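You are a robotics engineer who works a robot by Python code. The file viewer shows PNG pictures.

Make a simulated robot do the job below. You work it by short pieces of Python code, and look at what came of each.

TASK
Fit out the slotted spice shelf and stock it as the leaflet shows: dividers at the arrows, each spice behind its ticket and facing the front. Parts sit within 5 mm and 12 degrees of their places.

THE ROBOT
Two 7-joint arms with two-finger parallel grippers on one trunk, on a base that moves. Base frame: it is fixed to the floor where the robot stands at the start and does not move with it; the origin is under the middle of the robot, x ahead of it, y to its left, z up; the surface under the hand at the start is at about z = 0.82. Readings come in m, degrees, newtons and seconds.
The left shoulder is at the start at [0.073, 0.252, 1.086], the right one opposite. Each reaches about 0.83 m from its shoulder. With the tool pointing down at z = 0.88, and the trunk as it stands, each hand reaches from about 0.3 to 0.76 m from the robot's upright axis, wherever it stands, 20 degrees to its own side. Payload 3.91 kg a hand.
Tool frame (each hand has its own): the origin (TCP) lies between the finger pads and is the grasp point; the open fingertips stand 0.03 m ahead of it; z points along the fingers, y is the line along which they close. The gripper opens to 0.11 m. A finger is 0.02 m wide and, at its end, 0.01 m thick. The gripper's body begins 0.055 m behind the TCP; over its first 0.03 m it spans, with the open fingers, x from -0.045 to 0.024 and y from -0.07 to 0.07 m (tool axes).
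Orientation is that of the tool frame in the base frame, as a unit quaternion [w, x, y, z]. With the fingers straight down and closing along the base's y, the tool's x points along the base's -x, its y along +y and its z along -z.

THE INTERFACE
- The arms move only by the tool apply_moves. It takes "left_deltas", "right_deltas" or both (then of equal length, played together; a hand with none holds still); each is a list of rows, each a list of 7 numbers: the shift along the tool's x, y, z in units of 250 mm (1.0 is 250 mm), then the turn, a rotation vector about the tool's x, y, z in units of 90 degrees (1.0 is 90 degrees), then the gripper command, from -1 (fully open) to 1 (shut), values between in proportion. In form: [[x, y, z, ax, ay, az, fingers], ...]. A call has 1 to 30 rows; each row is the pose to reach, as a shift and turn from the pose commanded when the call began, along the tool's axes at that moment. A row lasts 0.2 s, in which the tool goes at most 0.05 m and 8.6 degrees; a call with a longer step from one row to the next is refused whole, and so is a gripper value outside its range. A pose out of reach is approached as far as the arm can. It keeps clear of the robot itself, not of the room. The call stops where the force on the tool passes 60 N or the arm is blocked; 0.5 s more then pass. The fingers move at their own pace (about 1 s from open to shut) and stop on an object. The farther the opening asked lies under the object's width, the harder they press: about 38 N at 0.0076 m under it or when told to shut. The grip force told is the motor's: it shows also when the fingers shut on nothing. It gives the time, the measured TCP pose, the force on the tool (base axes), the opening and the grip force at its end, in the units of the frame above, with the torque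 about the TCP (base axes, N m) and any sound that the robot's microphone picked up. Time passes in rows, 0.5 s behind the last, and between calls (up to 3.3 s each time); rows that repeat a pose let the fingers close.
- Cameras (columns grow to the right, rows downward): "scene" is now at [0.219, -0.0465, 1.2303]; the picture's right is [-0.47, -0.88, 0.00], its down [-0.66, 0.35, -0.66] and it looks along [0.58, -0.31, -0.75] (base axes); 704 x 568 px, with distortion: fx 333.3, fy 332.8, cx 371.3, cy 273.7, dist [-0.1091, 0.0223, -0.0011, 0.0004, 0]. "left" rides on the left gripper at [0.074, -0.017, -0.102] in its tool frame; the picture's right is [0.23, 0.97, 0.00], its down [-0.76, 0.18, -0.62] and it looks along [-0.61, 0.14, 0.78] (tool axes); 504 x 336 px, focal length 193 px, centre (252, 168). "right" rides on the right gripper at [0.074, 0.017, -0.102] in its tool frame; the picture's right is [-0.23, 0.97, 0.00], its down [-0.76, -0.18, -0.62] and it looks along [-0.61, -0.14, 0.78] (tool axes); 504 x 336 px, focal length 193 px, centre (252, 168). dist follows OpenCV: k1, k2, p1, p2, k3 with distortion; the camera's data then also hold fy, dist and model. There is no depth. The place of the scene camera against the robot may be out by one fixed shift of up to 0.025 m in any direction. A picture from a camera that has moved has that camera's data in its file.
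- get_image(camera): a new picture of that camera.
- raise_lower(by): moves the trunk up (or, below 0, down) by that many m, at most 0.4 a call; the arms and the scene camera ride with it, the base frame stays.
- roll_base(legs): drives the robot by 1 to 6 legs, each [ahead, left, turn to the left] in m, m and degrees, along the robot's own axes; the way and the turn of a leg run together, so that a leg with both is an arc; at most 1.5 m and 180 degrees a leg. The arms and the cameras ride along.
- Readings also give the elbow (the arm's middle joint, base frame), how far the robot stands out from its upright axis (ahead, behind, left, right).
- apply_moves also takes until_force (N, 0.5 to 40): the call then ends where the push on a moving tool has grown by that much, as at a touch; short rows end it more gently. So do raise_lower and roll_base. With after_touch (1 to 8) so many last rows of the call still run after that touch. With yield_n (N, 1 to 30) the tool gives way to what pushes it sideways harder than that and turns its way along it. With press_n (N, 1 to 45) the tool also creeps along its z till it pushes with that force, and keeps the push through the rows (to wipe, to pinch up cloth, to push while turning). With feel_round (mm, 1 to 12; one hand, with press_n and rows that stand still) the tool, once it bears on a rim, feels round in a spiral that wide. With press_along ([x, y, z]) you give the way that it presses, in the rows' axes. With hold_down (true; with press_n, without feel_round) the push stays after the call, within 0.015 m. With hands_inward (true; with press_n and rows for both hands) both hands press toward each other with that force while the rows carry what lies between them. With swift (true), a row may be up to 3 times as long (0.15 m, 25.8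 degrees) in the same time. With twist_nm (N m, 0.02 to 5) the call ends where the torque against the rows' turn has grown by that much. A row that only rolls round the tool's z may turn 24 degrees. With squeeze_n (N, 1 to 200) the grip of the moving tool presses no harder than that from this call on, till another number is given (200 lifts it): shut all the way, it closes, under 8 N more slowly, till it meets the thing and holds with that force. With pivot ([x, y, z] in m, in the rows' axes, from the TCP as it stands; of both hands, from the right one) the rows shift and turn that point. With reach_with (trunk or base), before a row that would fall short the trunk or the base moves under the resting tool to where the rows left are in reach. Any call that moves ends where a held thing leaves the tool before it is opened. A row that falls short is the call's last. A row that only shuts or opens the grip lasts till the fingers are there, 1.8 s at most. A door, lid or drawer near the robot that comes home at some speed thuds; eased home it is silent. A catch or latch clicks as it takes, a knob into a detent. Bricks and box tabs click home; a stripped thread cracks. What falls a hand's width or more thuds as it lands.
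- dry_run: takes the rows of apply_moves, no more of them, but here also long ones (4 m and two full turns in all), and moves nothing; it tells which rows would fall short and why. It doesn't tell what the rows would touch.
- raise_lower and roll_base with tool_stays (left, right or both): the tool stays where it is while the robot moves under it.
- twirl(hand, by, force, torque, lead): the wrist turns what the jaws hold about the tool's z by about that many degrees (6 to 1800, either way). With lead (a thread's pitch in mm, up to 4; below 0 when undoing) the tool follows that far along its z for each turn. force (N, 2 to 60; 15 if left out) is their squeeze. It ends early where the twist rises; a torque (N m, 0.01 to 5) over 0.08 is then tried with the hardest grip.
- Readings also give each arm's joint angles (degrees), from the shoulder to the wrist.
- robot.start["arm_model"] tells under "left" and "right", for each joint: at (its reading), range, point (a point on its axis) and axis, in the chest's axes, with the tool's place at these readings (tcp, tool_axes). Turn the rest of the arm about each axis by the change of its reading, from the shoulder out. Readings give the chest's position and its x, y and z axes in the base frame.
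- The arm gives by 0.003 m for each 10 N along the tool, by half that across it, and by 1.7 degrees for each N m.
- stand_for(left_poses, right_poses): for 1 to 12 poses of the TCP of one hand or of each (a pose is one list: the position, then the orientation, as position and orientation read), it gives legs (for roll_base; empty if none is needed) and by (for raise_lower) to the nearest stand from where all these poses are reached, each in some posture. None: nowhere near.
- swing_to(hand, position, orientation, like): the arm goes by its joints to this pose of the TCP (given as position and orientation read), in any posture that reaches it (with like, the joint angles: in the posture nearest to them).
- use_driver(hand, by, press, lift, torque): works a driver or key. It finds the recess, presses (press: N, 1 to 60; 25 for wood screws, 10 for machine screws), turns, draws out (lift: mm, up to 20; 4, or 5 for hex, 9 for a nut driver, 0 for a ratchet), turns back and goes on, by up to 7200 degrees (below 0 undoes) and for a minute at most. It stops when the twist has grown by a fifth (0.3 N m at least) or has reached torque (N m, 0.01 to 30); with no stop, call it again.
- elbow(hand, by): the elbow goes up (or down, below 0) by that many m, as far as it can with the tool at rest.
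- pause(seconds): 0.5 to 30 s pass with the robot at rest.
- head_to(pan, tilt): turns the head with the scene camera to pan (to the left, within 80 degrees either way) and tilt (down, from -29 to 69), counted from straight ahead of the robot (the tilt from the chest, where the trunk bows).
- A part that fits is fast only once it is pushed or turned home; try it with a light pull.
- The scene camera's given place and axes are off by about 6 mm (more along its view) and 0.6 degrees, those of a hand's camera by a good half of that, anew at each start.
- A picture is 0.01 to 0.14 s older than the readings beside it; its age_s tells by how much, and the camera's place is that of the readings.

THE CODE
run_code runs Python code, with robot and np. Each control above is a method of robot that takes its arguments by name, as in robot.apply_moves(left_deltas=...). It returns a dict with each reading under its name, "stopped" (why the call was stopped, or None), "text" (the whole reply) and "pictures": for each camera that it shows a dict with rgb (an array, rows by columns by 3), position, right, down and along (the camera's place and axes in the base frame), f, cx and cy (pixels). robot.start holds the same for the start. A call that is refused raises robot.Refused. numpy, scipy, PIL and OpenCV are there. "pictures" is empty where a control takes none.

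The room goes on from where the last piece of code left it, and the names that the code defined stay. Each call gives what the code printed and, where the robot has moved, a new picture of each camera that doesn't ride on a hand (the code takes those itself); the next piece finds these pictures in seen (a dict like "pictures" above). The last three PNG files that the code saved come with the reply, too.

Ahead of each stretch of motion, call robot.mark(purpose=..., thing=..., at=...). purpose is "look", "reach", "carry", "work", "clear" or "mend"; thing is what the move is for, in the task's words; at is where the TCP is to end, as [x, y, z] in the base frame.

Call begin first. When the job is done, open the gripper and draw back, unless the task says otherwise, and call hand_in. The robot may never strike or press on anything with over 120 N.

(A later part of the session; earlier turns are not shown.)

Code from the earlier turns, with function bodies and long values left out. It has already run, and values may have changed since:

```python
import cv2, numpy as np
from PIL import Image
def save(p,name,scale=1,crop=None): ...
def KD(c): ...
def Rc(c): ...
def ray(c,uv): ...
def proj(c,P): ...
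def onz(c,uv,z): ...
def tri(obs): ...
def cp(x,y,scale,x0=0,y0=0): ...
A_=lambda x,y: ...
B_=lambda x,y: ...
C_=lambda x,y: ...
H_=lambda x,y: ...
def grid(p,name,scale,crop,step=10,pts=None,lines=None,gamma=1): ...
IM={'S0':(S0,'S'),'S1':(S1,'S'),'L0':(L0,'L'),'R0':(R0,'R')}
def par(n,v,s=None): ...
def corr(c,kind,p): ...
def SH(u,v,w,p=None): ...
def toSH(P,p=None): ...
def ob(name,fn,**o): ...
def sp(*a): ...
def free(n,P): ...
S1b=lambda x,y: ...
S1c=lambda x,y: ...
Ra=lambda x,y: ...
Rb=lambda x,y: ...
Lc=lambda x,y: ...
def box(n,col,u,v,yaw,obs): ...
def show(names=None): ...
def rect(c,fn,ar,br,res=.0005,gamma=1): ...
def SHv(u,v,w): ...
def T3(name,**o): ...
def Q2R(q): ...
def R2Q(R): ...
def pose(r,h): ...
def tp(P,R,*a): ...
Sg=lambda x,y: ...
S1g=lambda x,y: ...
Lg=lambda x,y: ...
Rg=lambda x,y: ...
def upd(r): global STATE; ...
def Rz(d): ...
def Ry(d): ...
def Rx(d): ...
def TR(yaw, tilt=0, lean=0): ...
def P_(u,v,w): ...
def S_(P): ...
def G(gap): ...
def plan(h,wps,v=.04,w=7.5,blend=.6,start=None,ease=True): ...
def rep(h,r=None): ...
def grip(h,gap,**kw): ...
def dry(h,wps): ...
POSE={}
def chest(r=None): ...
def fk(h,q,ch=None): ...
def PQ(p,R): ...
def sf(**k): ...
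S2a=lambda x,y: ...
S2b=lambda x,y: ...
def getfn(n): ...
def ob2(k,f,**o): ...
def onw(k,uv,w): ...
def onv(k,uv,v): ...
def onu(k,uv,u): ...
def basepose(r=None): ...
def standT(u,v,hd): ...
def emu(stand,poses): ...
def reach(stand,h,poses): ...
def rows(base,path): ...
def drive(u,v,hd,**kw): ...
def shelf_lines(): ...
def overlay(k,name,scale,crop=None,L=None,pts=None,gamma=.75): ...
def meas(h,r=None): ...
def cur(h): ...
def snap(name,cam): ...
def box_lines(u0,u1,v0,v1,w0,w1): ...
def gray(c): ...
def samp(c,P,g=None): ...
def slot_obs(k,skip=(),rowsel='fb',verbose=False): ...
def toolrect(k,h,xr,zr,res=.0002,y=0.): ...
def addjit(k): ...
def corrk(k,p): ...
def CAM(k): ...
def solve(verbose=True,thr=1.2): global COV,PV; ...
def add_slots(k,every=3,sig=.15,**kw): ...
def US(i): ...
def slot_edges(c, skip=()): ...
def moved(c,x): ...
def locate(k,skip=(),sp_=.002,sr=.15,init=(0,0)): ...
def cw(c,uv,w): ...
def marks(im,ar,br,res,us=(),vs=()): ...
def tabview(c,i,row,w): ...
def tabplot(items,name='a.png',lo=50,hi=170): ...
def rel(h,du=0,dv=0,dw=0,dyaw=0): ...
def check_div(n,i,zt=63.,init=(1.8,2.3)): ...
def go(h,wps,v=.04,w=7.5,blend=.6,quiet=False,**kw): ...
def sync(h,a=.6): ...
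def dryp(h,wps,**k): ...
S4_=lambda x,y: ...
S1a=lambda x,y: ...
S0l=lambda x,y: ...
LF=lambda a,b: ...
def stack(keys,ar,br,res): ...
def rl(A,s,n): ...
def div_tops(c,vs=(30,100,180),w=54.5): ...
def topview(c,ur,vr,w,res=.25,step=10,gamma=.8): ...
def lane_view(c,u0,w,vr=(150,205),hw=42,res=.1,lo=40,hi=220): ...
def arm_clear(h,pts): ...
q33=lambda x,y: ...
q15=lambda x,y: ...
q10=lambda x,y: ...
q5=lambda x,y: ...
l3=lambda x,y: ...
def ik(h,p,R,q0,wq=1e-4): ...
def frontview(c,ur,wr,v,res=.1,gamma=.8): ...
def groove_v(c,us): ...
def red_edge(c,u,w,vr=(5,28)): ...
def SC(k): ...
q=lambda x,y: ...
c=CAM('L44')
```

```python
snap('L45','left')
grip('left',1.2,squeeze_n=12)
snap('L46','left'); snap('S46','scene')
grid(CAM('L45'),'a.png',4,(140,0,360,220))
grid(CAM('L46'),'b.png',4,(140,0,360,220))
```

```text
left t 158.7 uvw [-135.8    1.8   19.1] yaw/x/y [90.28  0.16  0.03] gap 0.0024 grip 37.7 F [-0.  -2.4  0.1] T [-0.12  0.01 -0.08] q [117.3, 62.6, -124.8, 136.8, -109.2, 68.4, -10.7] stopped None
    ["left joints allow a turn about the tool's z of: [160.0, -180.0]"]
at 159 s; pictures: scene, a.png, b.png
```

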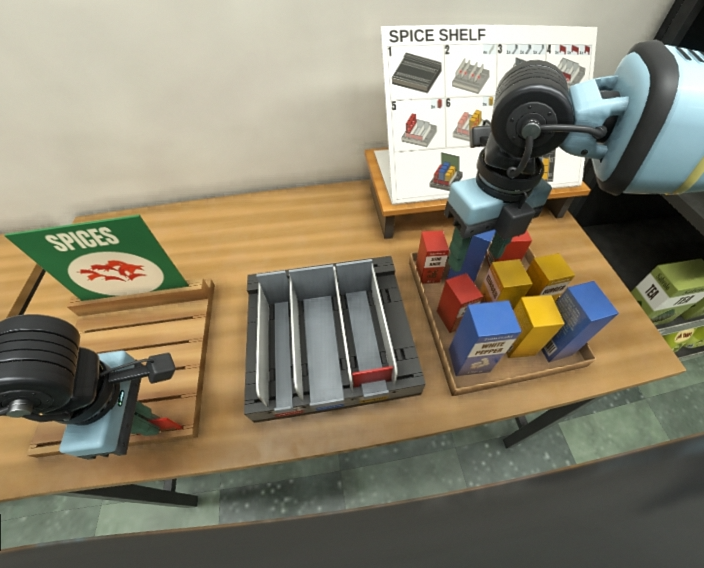

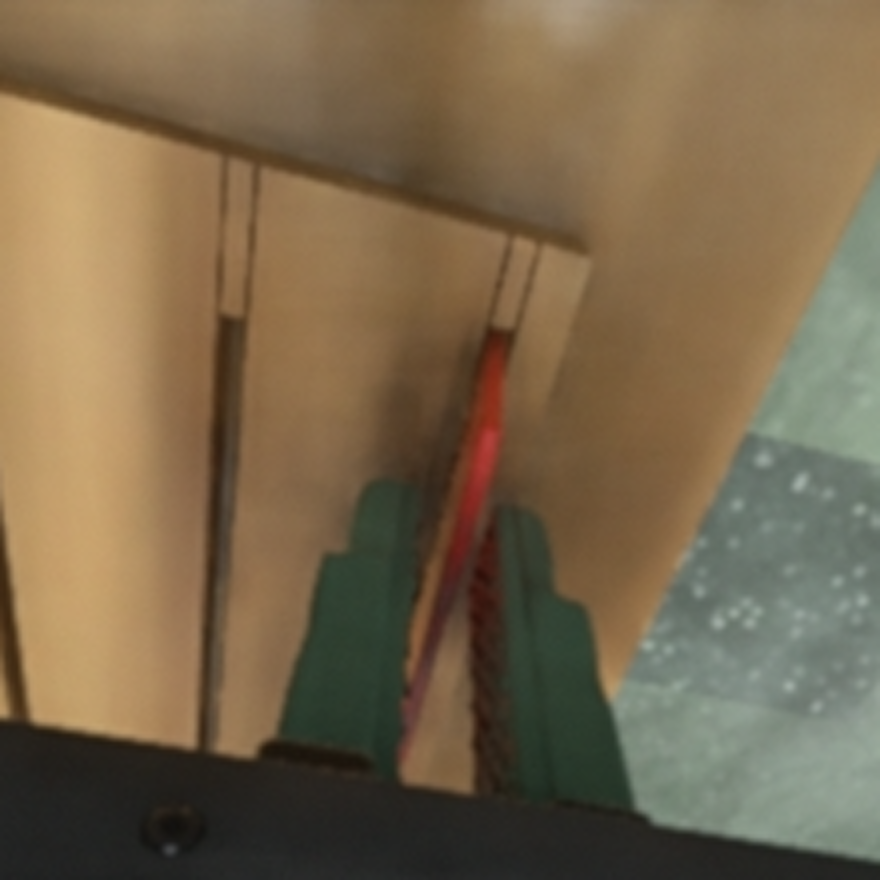

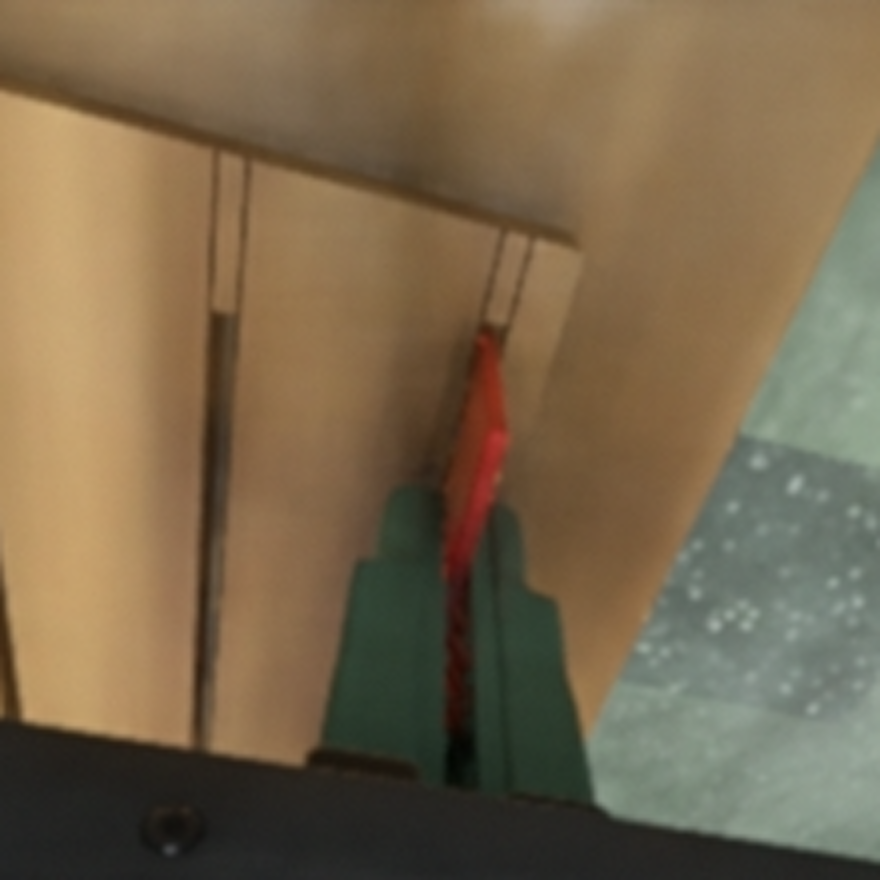

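```python
p0=S_(cur('left')[0]); print(p0)
wps=[(P_(p0[0],p0[1]-.8,p0[2]+18),TR(90),None,.008),(P_(-128,12,100),TR(90),None,.035),(P_(-70,20,138),TR(90),None,.04),(P_(80,16,138),TR(90),None,.045),(P_(117.0,15.0,123),TR(90),None,.02)]
r=dryp('left',wps); print(r['text'][:400])
```

```text
[-136.     3.2   18. ]
13 rows: every row is in reach
every row is in reach
at 159 s; pictures: scene
```

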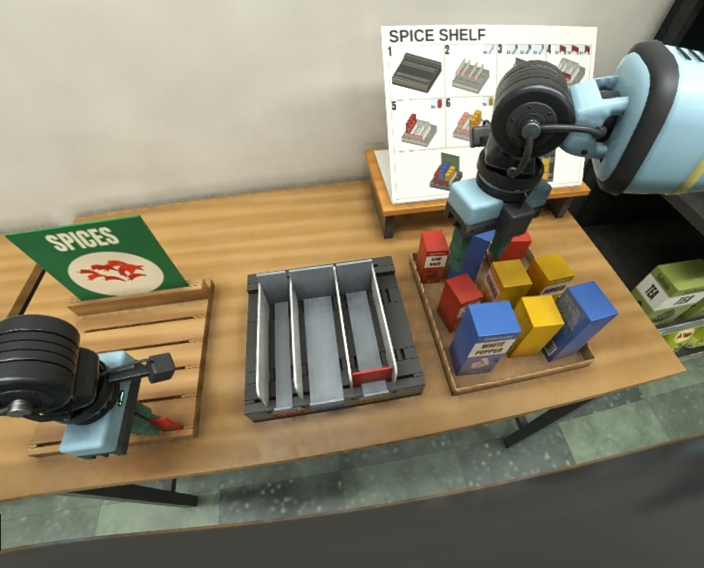

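```python
robot.mark(purpose='carry',thing='wide red front plate',at=list(P_(117,15.5,47.5)))
go('left',wps)
snap('L47','left'); snap('S47','scene')
c=CAM('L47'); grid(c,'a.png',4,(80,0,400,220))
Image.fromarray(frontview(SC('S47'),(60,180),(-10,130),17.5,res=.14)).save('b.png')
print(groove_v(c,[95,100,105,130,135,140]))
```

```text
left t 161.7 uvw [117.2  17.3 122. ] yaw/x/y [89.87 -0.04 -0.25] gap 0.0026 grip 12.7 F [ 0.5 -0.2  0. ] T [-0.01 -0.03 -0.02] q [123.4, 14.9, -105.4, 119.1, -84.1, 73.6, 13.9] stopped None
    ["left joints allow a turn about the tool's z of: [180.0, -160.0]"]
   fk [118.5  18.2 121.5] cmd [117.  15. 123.]
[(95, np.float64(8.95), np.float64(2.1)), (100, np.float64(9.15), np.float64(2.3)), (105, np.float64(9.15), np.float64(2.3)), (130, np.float64(11.7), np.float64(6.4)), (135, np.float64(18.55), np.float64(10.3)), (140, np.float64(16.95), np.float64(21.9))]
at 162 s; pictures: scene, a.png, b.png
```

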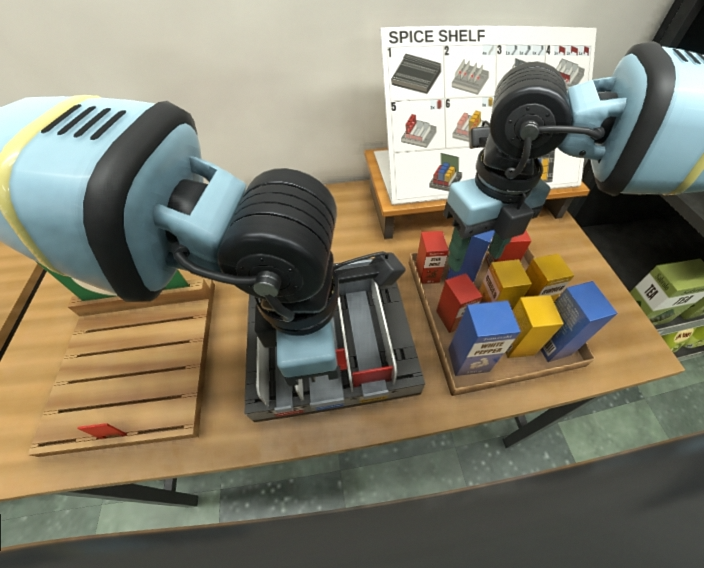

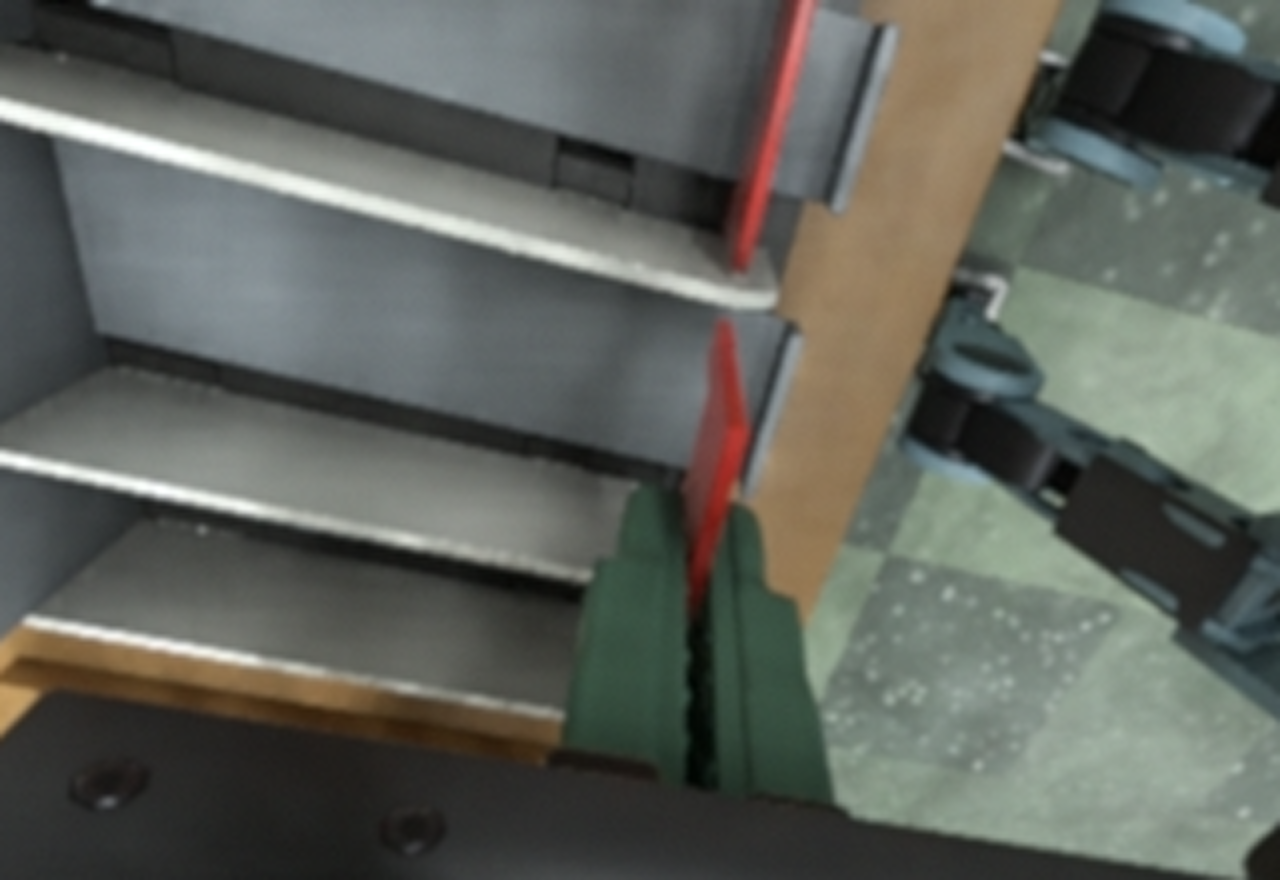

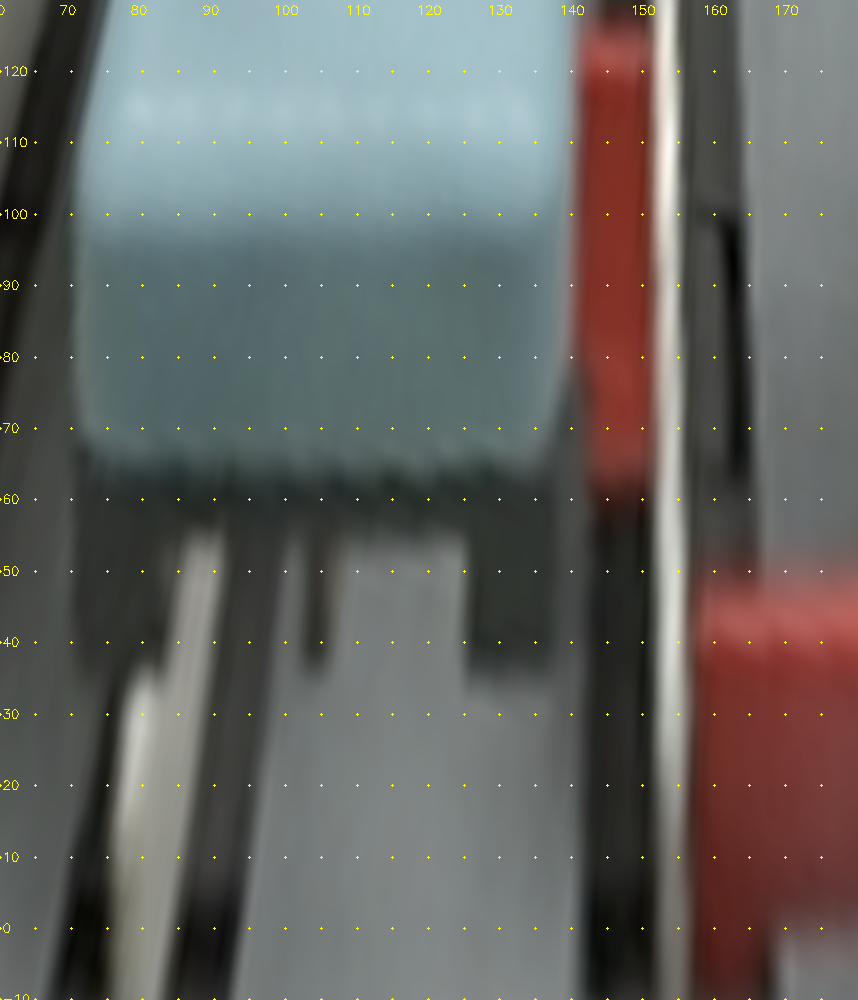

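```python
c=CAM('L47')
for w in (59,61,63): print('foot',w,cw(c,cp(724,320,4,80,0),w))
print('top corner',cw(c,cp(737,432,4,80,0),120))
print('yellow plate top',cw(c,cp(741,268,4,80,0),45),cw(c,cp(800,5,4,80,0),45))
print('divider top',cw(c,cp(700,290,4,80,0),54.5),cw(c,cp(400,208,4,80,0),54.5))
print('lip yellow',cw(c,cp(842,205,4,80,0),17),cw(c,cp(888,30,4,80,0),17),'lip blue',cw(c,cp(793,335,4,80,0),17))
print('cam',S_(c['position']))
Image.fromarray(topview(c,(70,220),(-20,60),0,.12)).save('a.png')
s=SC('S47')
g=s['rgb'].astype(float)
uu=np.arange(138,162,.1)
for w in (70,85,100,115):
    U,W=np.meshgrid(uu/1000,(w+np.arange(-4,4.1,1))/1000)
    P=SHv(U.ravel(),.0175,W.ravel()).reshape(*U.shape,3)
    R_=samp(s,P,g[...,0].astype(np.float32)).mean(0); G_=samp(s,P,g[...,1].astype(np.float32)).mean(0)
    print(w,'R-G',np.round((R_-G_)[100:170:5]).astype(int),'G',np.round(G_[120:200:5]).astype(int))
print(uu[100:170:5],uu[120:200:5])
for k in IM:
    if k.startswith('L4'): print(k,S_(POSE[k]['left'][0]))
```

```text
foot 59 [148.9  18.   59. ]
foot 61 [149.3  18.2  61. ]
foot 63 [149.8  18.4  63. ]
top corner [149.7  18.4 120. ]
yellow plate top [156.3  15.8  45. ] [199.2  17.1  45. ]
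divider top [152.2  23.8  54.5] [152.8  83.2  54.5]
lip yellow [169.4  -6.4  17. ] [201.2  -4.6  17. ] lip blue [139.3  -4.3  17. ]
cam [189.1  34.4 225.6]
70 R-G [74 72 70 67 61 54 45 35 25 16  9  4  1  0] G [ 41  44  54  72  98 128 155 175 184 174 141  96  60  45  43  46]
85 R-G [79 78 76 72 67 59 50 40 29 20 12  7  3  0] G [ 33  40  54  78 111 146 175 189 185 157 115  77  55  47  47  51]
100 R-G [77 76 73 69 63 55 45 34 24 15  8  3  1 -1] G [ 31  41  63 101 147 186 210 213 194 158 116  79  56  47  47  49]
115 R-G [76 75 72 68 62 54 45 35 25 16  9  5  2  0] G [ 30  39  63 103 149 189 215 225 213 176 124  78  53  47  49  52]
[148.  148.5 149.  149.5 150.  150.5 151.  151.5 152.  152.5 153.  153.5 154.  154.5] [150.  150.5 151.  151.5 152.  152.5 153.  153.5 154.  154.5 155.  155.5 156.  156.5 157.  157.5]
L4 [164.4  80.2 327.1]
L40 [-297.4    3.2   17.9]
L41 [184.5  16.  121.7]
L42 [182.5  15.8  47.8]
L43 [-139.1    2.4   61. ]
L44 [-139.1    2.4   61. ]
L45 [-134.4    3.7   18.3]
L46 [-135.3    1.9   18.4]
L47 [117.8  17.7 121.8]
at 162 s; pictures: a.png
```

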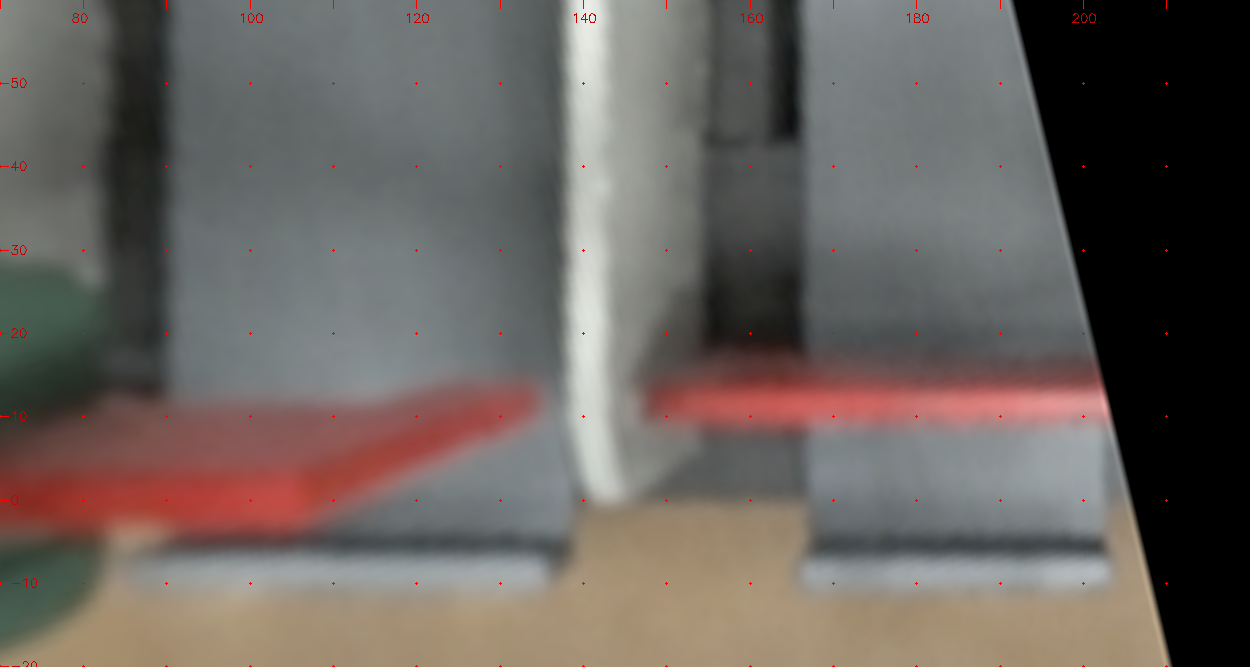

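```python
print(S_(cur('left')[0]))
go('left',[(*rel('left',0,-1.7,-3),None,.003),(*rel('left',0,-1.7,-12),None,.003),(*rel('left',0,-1.7,-53),None,.005)],until_force=4)
snap('L48','left'); c=CAM('L48'); grid(c,'a.png',4,(80,0,400,220))
Image.fromarray(topview(c,(70,220),(-20,60),0,.12)).save('b.png')
wf=S_(meas('left')[0])[2]-61
print('foot',cw(c,cp(724,320,4,80,0),wf))
```

```text
[117.  15. 123.]
left t 164.8 uvw [117.8  14.1  70.6] yaw/x/y [89.87 -0.04 -0.25] gap 0.0026 grip 12.9 F [ 1.2 -0.2  0. ] T [-0.01 -0.03  0.01] q [118.2, 13.2, -110.7, 118.0, -91.4, 69.8, 15.9] stopped None
    ["left joints allow a turn about the tool's z of: [180.0, -150.0]"]
   fk [119.6  15.9  71.3] cmd [117.   13.3  70. ]
foot [149.2  14.3  10. ]
at 165 s; pictures: scene, a.png, b.png
```

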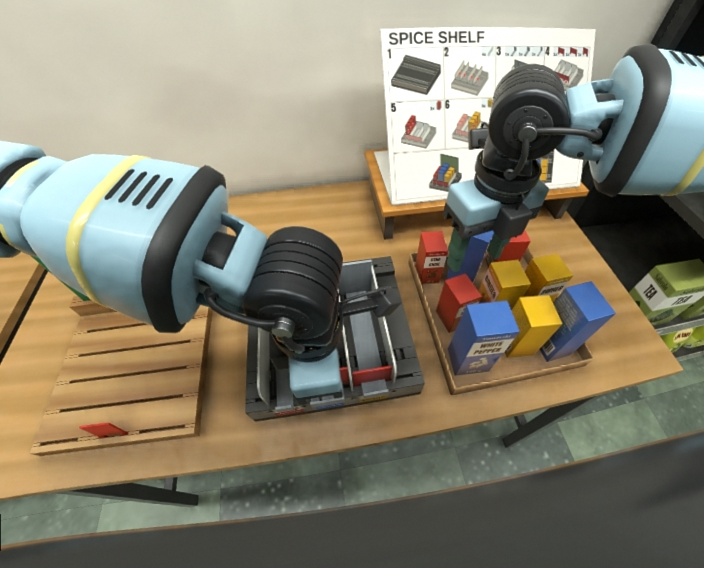

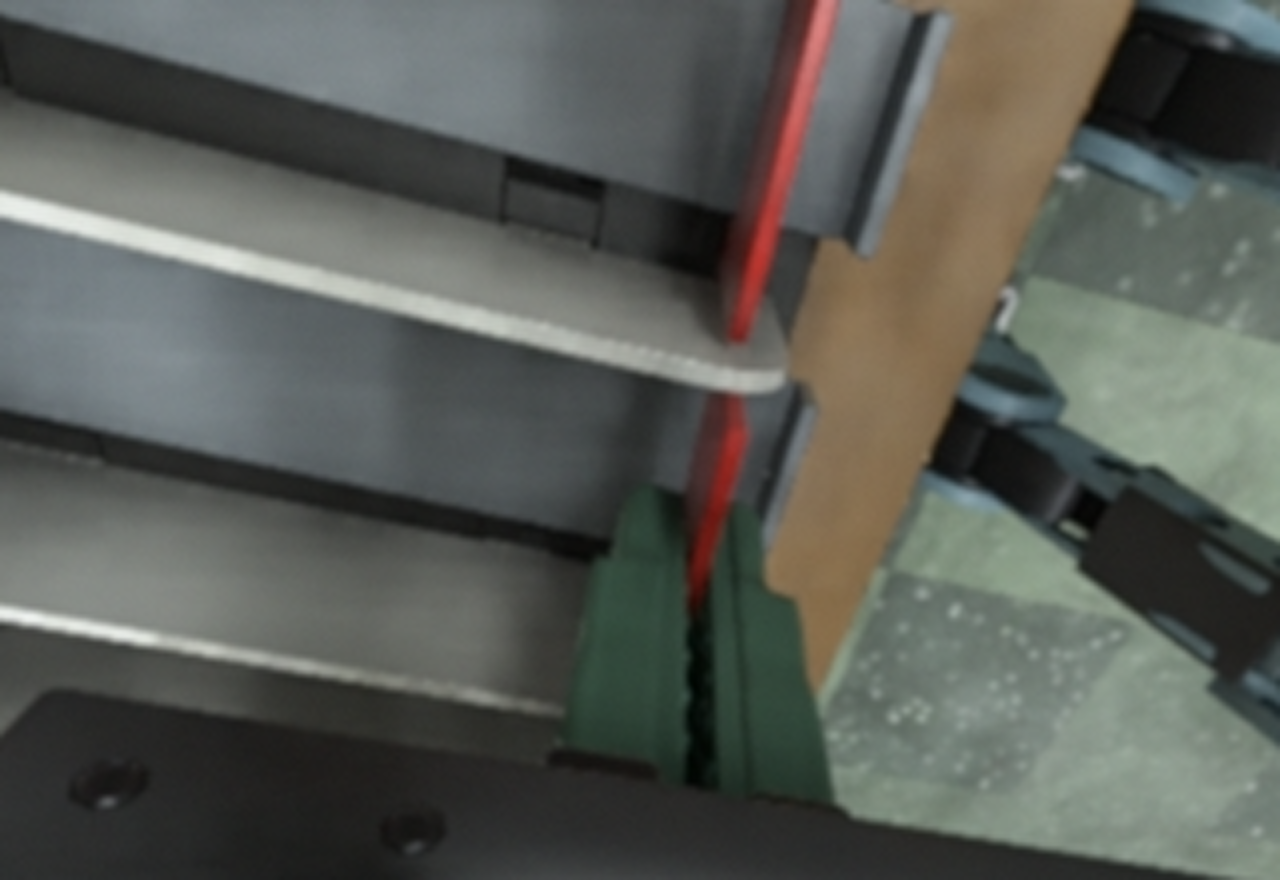

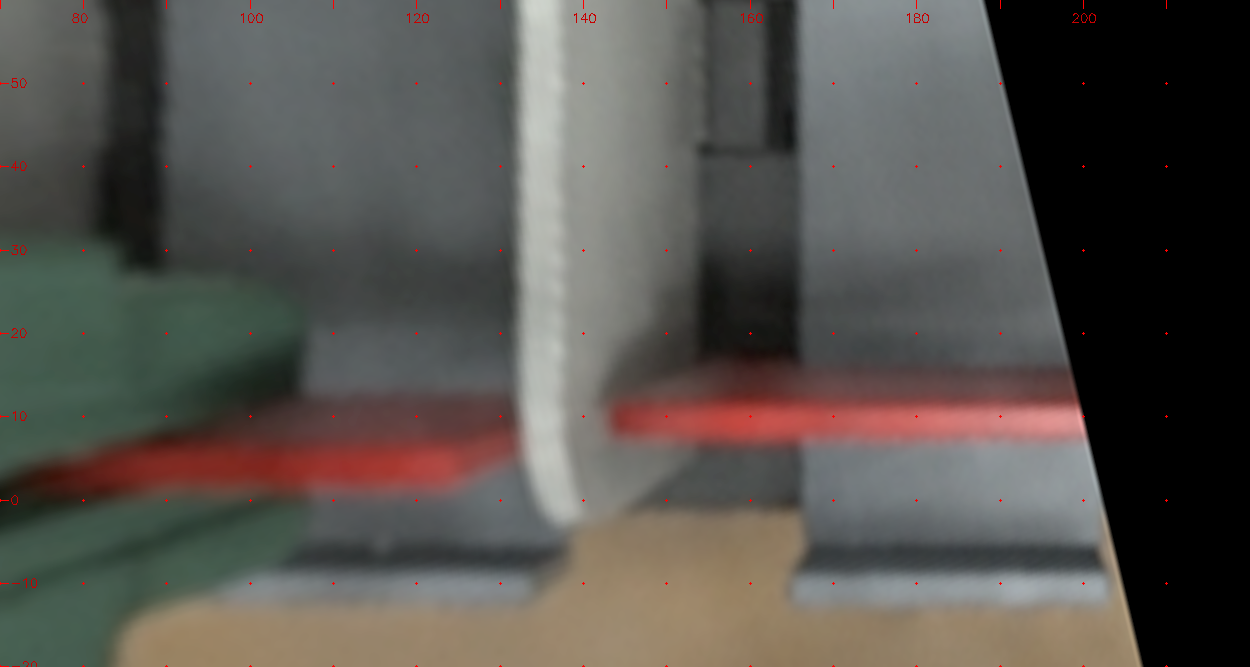

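```python
go('left',[(*rel('left',0,.8,-4),None,.002),(*rel('left',0,.8,-26),None,.0022)],until_force=4)
snap('L49','left'); c=CAM('L49'); grid(c,'a.png',4,(80,0,400,220))
```

```text
ended short by [0.9 2.2 4.7]
left t 168.0 uvw [117.2  16.3  48.2] yaw/x/y [89.87  0.03 -0.16] gap 0.0026 grip 13.2 F [-0.5 -0.6  0.5] T [ 0.03  0.02 -0.05] q [115.8, 12.8, -112.6, 117.0, -94.4, 68.5, 16.2] stopped stopped in row 13 (left hand): the force on the tool changed by as much as was asked; the commanded pose now lies on the row's line, as far along as the tool got
    ["left joints allow a turn about the tool's z of: [180.0, -160.0]", "stopped in row 13 (left hand): the force on the tool changed by as much as was asked; the commanded pose now lies on the row's line, as far along as the tool got"]
   fk [118.7  16.4  49.1] cmd [117.   14.1  48.7]
at 168 s; pictures: scene, a.png
```

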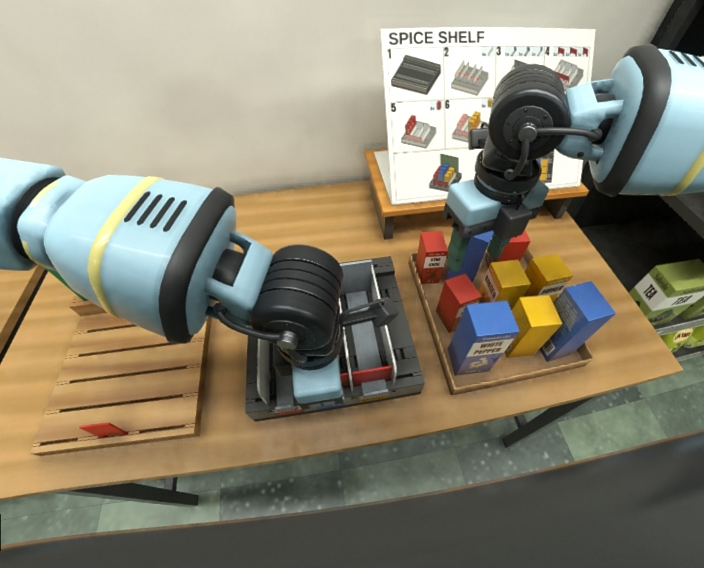

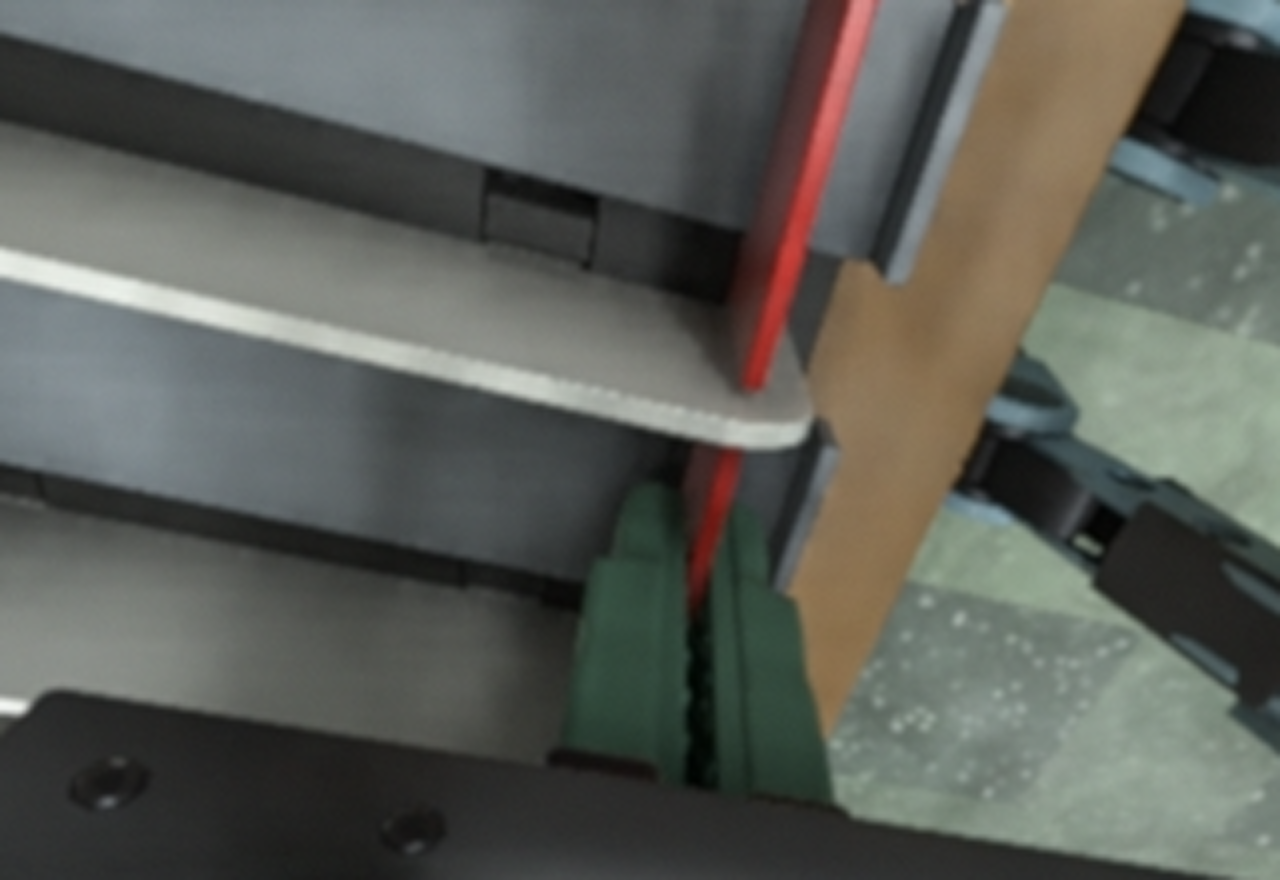

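```python
robot.mark(purpose='clear',thing='wide red front plate',at=list(P_(117,15,100)))
p0=S_(cur('left')[0])
w1=[(P_(*p0),TR(90),12,.01),(P_(p0[0],p0[1],100),TR(90),13,.03)]
w2=[(P_(60,18,116),TR(90),18,.04),(P_(-130,18,110),TR(90),22,.048),(P_(-210,5,62),TR(90),22,.035)]
print(dryp('left',w1+w2)['text'][:200])
grip('left',12)
go('left',[(*rel('left',0,0,52),13,.03)],quiet=True)
robot.mark(purpose='reach',thing='narrow red front plate',at=list(P_(-211.5,3,18)))
go('left',w2)
snap('L50','left'); snap('S50','scene')
grid(CAM('L50'),'a.png',4,(80,0,400,220))
grid(CAM('S50'),'b.png',5,(230,250,440,430))
```

```text
12 rows: every row is in reach
every row is in reach
left t 168.5 uvw [117.2  16.2  48.2] yaw/x/y [89.87  0.03 -0.16] gap 0.0113 grip 0.0 F [ 0.3  0.  -0.4] T [-0.02 -0.02  0.02] q [115.8, 12.8, -112.6, 117.0, -94.4, 68.5, 16.2] stopped None
    ["left joints allow a turn about the tool's z of: [180.0, -160.0]"]
left t 172.1 uvw [-211.6    4.8   60.5] yaw/x/y [89.96 -0.09  0.07] gap 0.0213 grip 0.1 F [-1.   0.1  0.3] T [-0.01  0.01 -0.01] q [126.0, 80.8, -124.5, 137.1, -102.1, 75.4, -30.8] stopped None
    ["left joints allow a turn about the tool's z of: [140.0, -200.0]"]
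   fk [-210.4    3.1   60.6] cmd [-210.    5.   62.]
at 172 s; pictures: scene, a.png, b.png
```

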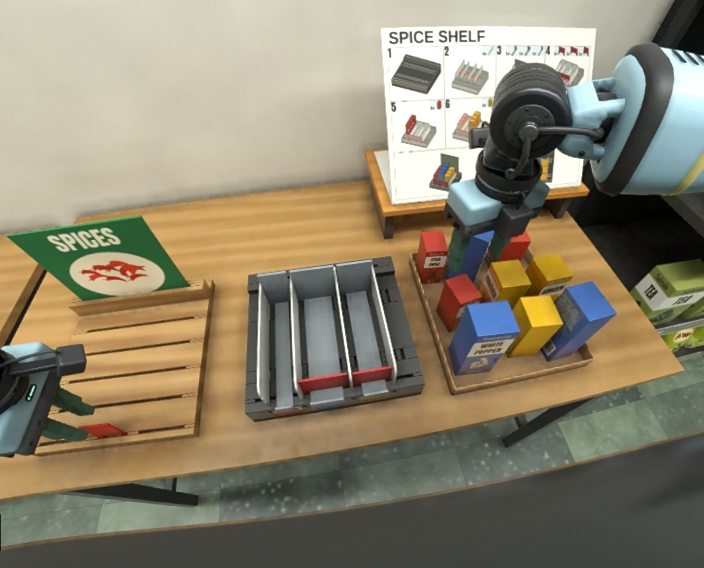

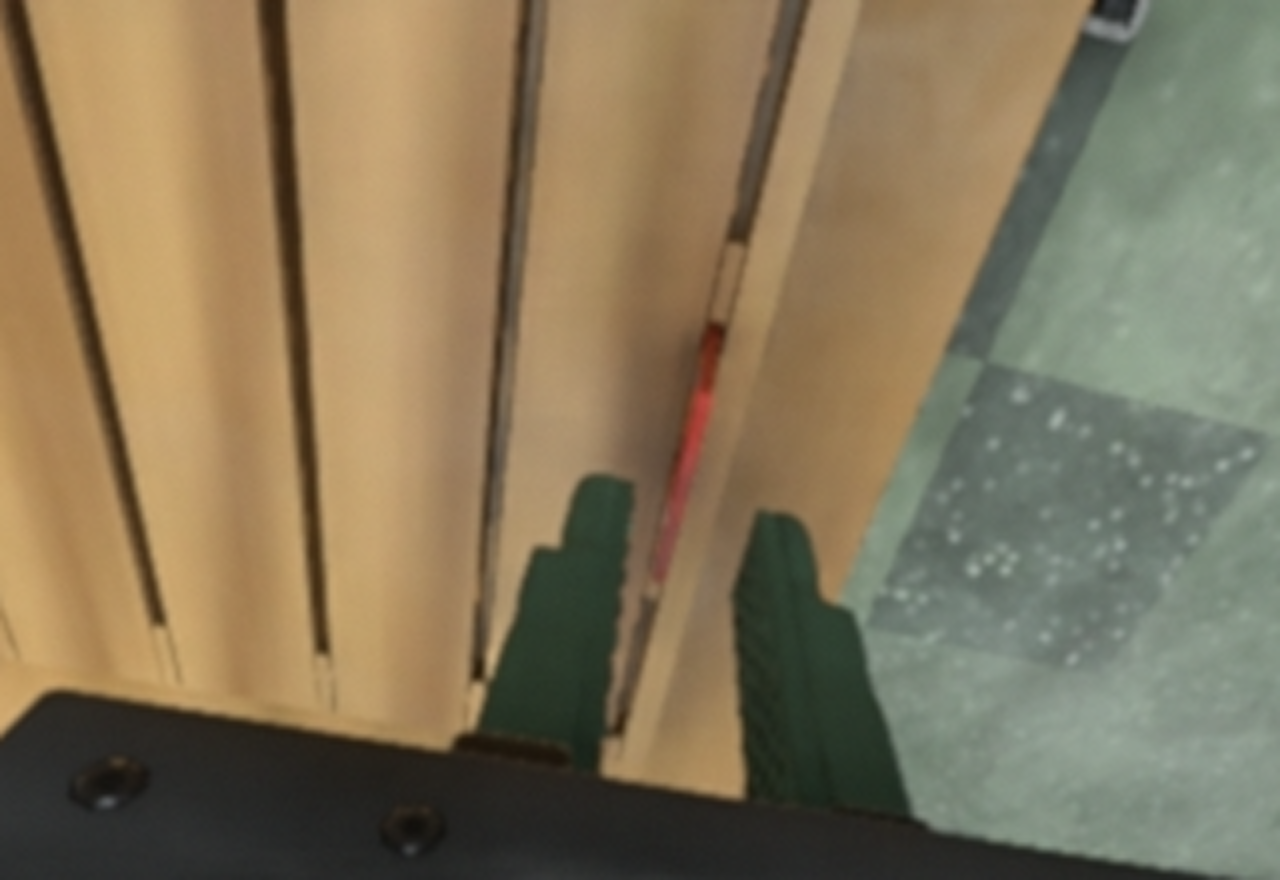

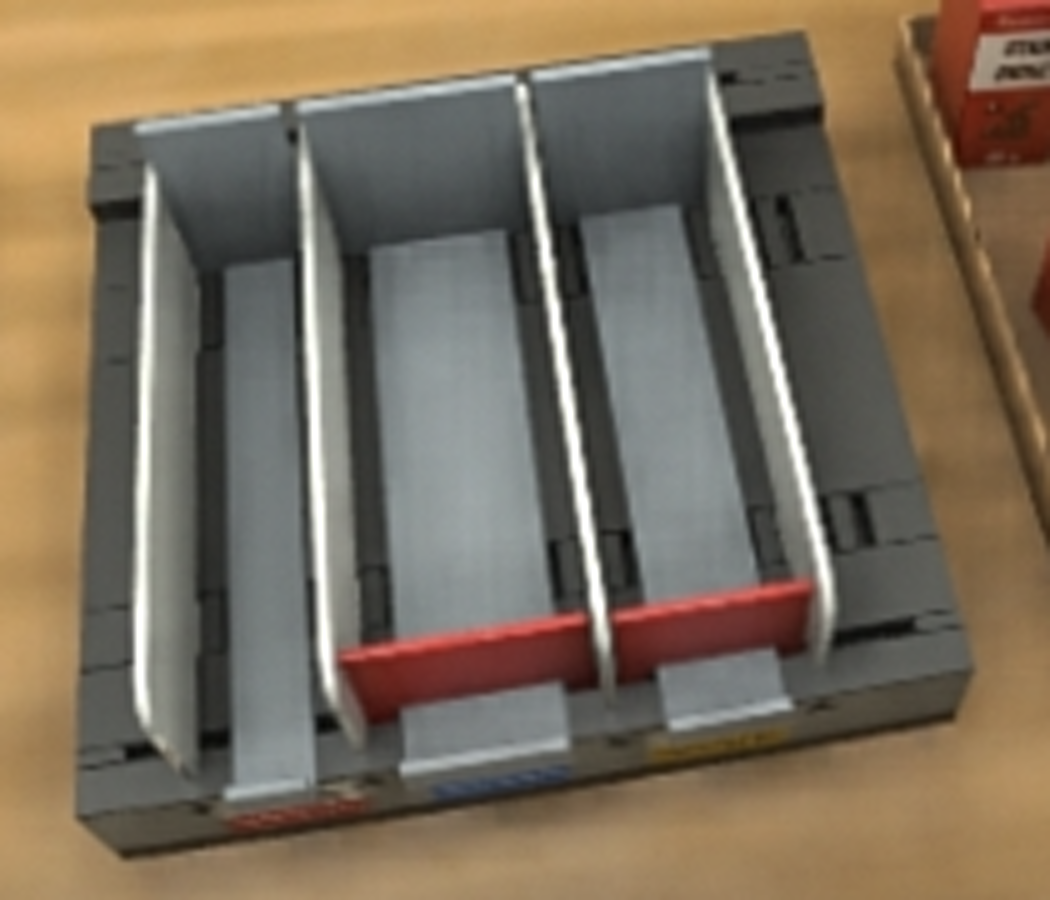

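```python
c=CAM('L50')
print('top R',cw(c,cp(703,392,4,80,0),16),'top L',cw(c,cp(657,580,4,80,0),16))
print('slot',cw(c,cp(716,324,4,80,0),-32),cw(c,cp(738,241,4,80,0),-32),cw(c,cp(650,600,4,80,0),-32),cw(c,cp(617,733,4,80,0),-32))
```

```text
top R [-189.8    5.5   16. ] top L [-232.7    5.5   16. ]
slot [-189.1    2.   -32. ] [-171.     1.5  -32. ] [-269.9    1.7  -32. ] [-326.6    1.9  -32. ]
at 172 s; pictures: none, as the robot has not moved
```

```python
go('left',[(*rel('left',-.3,-1.2,-18),18,.02),(*rel('left',-.5,-2.0,-44),12,.014)])
grip('left',1.2,squeeze_n=12)
snap('L51','left'); grid(CAM('L51'),'a.png',4,(140,0,360,220))
p0=S_(cur('left')[0]); print(p0)
wps=[(P_(p0[0],p0[1]-.5,p0[2]+18),TR(90),None,.008),(P_(-200,12,100),TR(90),None,.035),(P_(-130,20,138),TR(90),None,.04),(P_(20,17,138),TR(90),None,.045),(P_(56.3,14.5,123),TR(90),None,.02)]
r=dryp('left',wps); print(r['text'][:400])
```

```text
left t 173.4 uvw [-209.5    3.8   16.7] yaw/x/y [90.05  0.07  0.09] gap 0.0128 grip 0.1 F [ 0.1  0.3 -0.3] T [-0.05 -0.04  0.  ] q [114.6, 77.9, -122.6, 133.9, -109.0, 69.8, -28.6] stopped None
    ["left joints allow a turn about the tool's z of: [140.0, -200.0]"]
   fk [-210.5    1.9   16.8] cmd [-210.5    3.    18. ]
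left t 174.0 uvw [-209.4    3.5   16.3] yaw/x/y [90.05  0.07  0.09] gap 0.0023 grip 38.1 F [-0.3 -3.1  0.7] T [-0.11  0.05  0.01] q [114.7, 77.9, -122.6, 133.9, -109.1, 69.7, -28.6] stopped None
    ["left joints allow a turn about the tool's z of: [140.0, -200.0]"]
[-210.5    3.    18. ]
13 rows: every row is in reach
every row is in reach
at 174 s; pictures: scene, a.png
```

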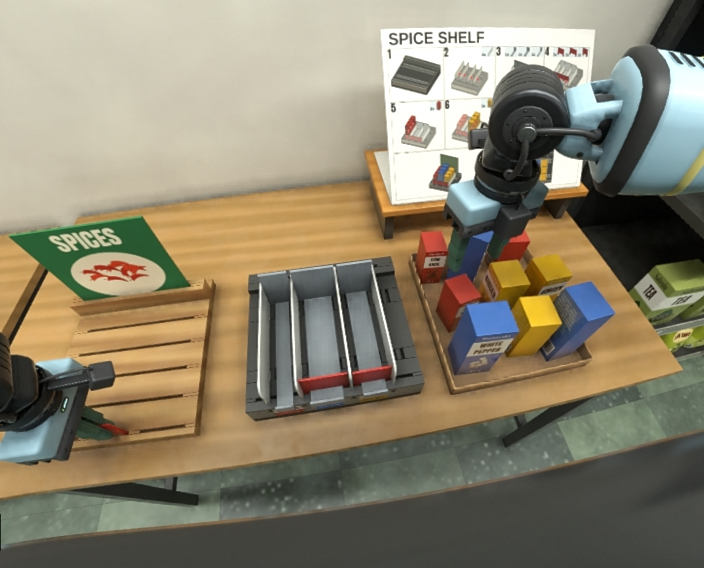

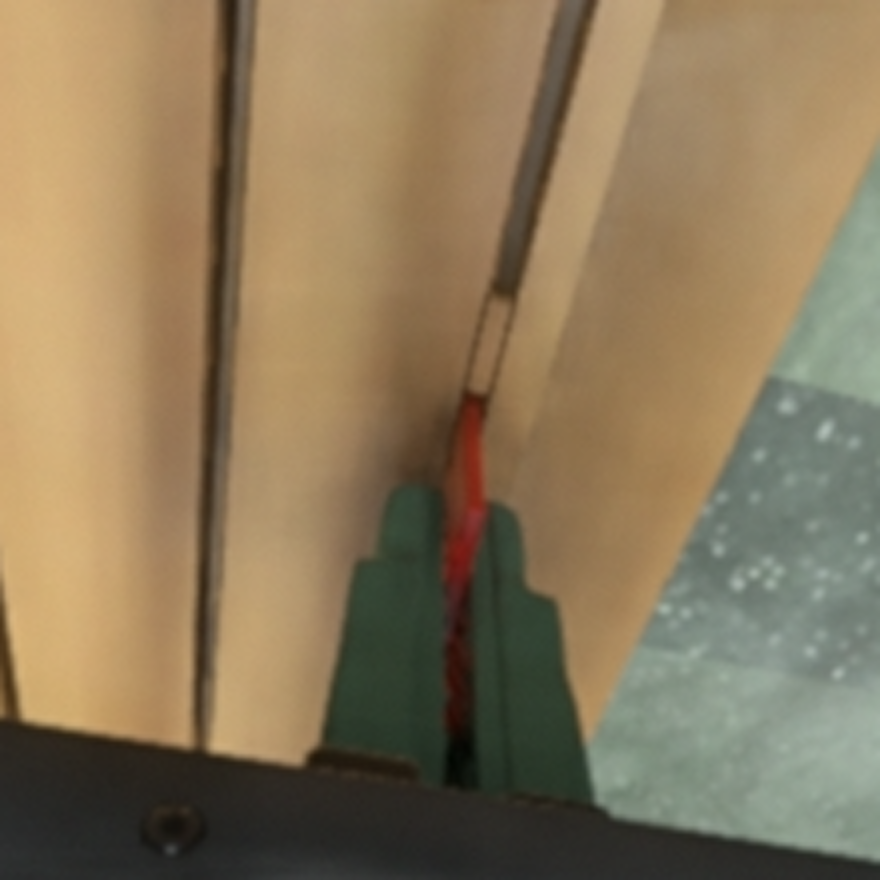

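```python
wps=[(P_(p0[0],p0[1]-1.0,p0[2]+18),TR(90),None,.008),(P_(-200,12,100),TR(90),None,.035),(P_(-130,20,138),TR(90),None,.04),(P_(20,17,138),TR(90),None,.045),(P_(56.8,14.2,122),TR(90),None,.02)]
robot.mark(purpose='carry',thing='narrow red front plate',at=list(P_(57,15.5,46)))
go('left',wps)
snap('L52','left'); snap('S52','scene')
c=CAM('L52'); grid(c,'a.png',4,(80,0,400,220))
Image.fromarray(frontview(SC('S52'),(0,120),(-10,130),17.5,res=.14)).save('b.png')
Image.fromarray(topview(c,(10,160),(-20,60),0,.12)).save('c.png')
```

```text
left t 177.1 uvw [ 58.5  14.2 122. ] yaw/x/y [90.05  0.    0.  ] gap 0.0022 grip 14.0 F [0.1 0.1 0.3] T [ 0.04  0.   -0.02] q [121.9, 26.2, -105.5, 127.3, -87.1, 75.4, 11.4] stopped None
    ["left joints allow a turn about the tool's z of: [180.0, -160.0]"]
   fk [ 57.7  14.1 122. ] cmd [ 56.8  14.2 122. ]
at 177 s; pictures: scene, a.png, b.png, c.png
```

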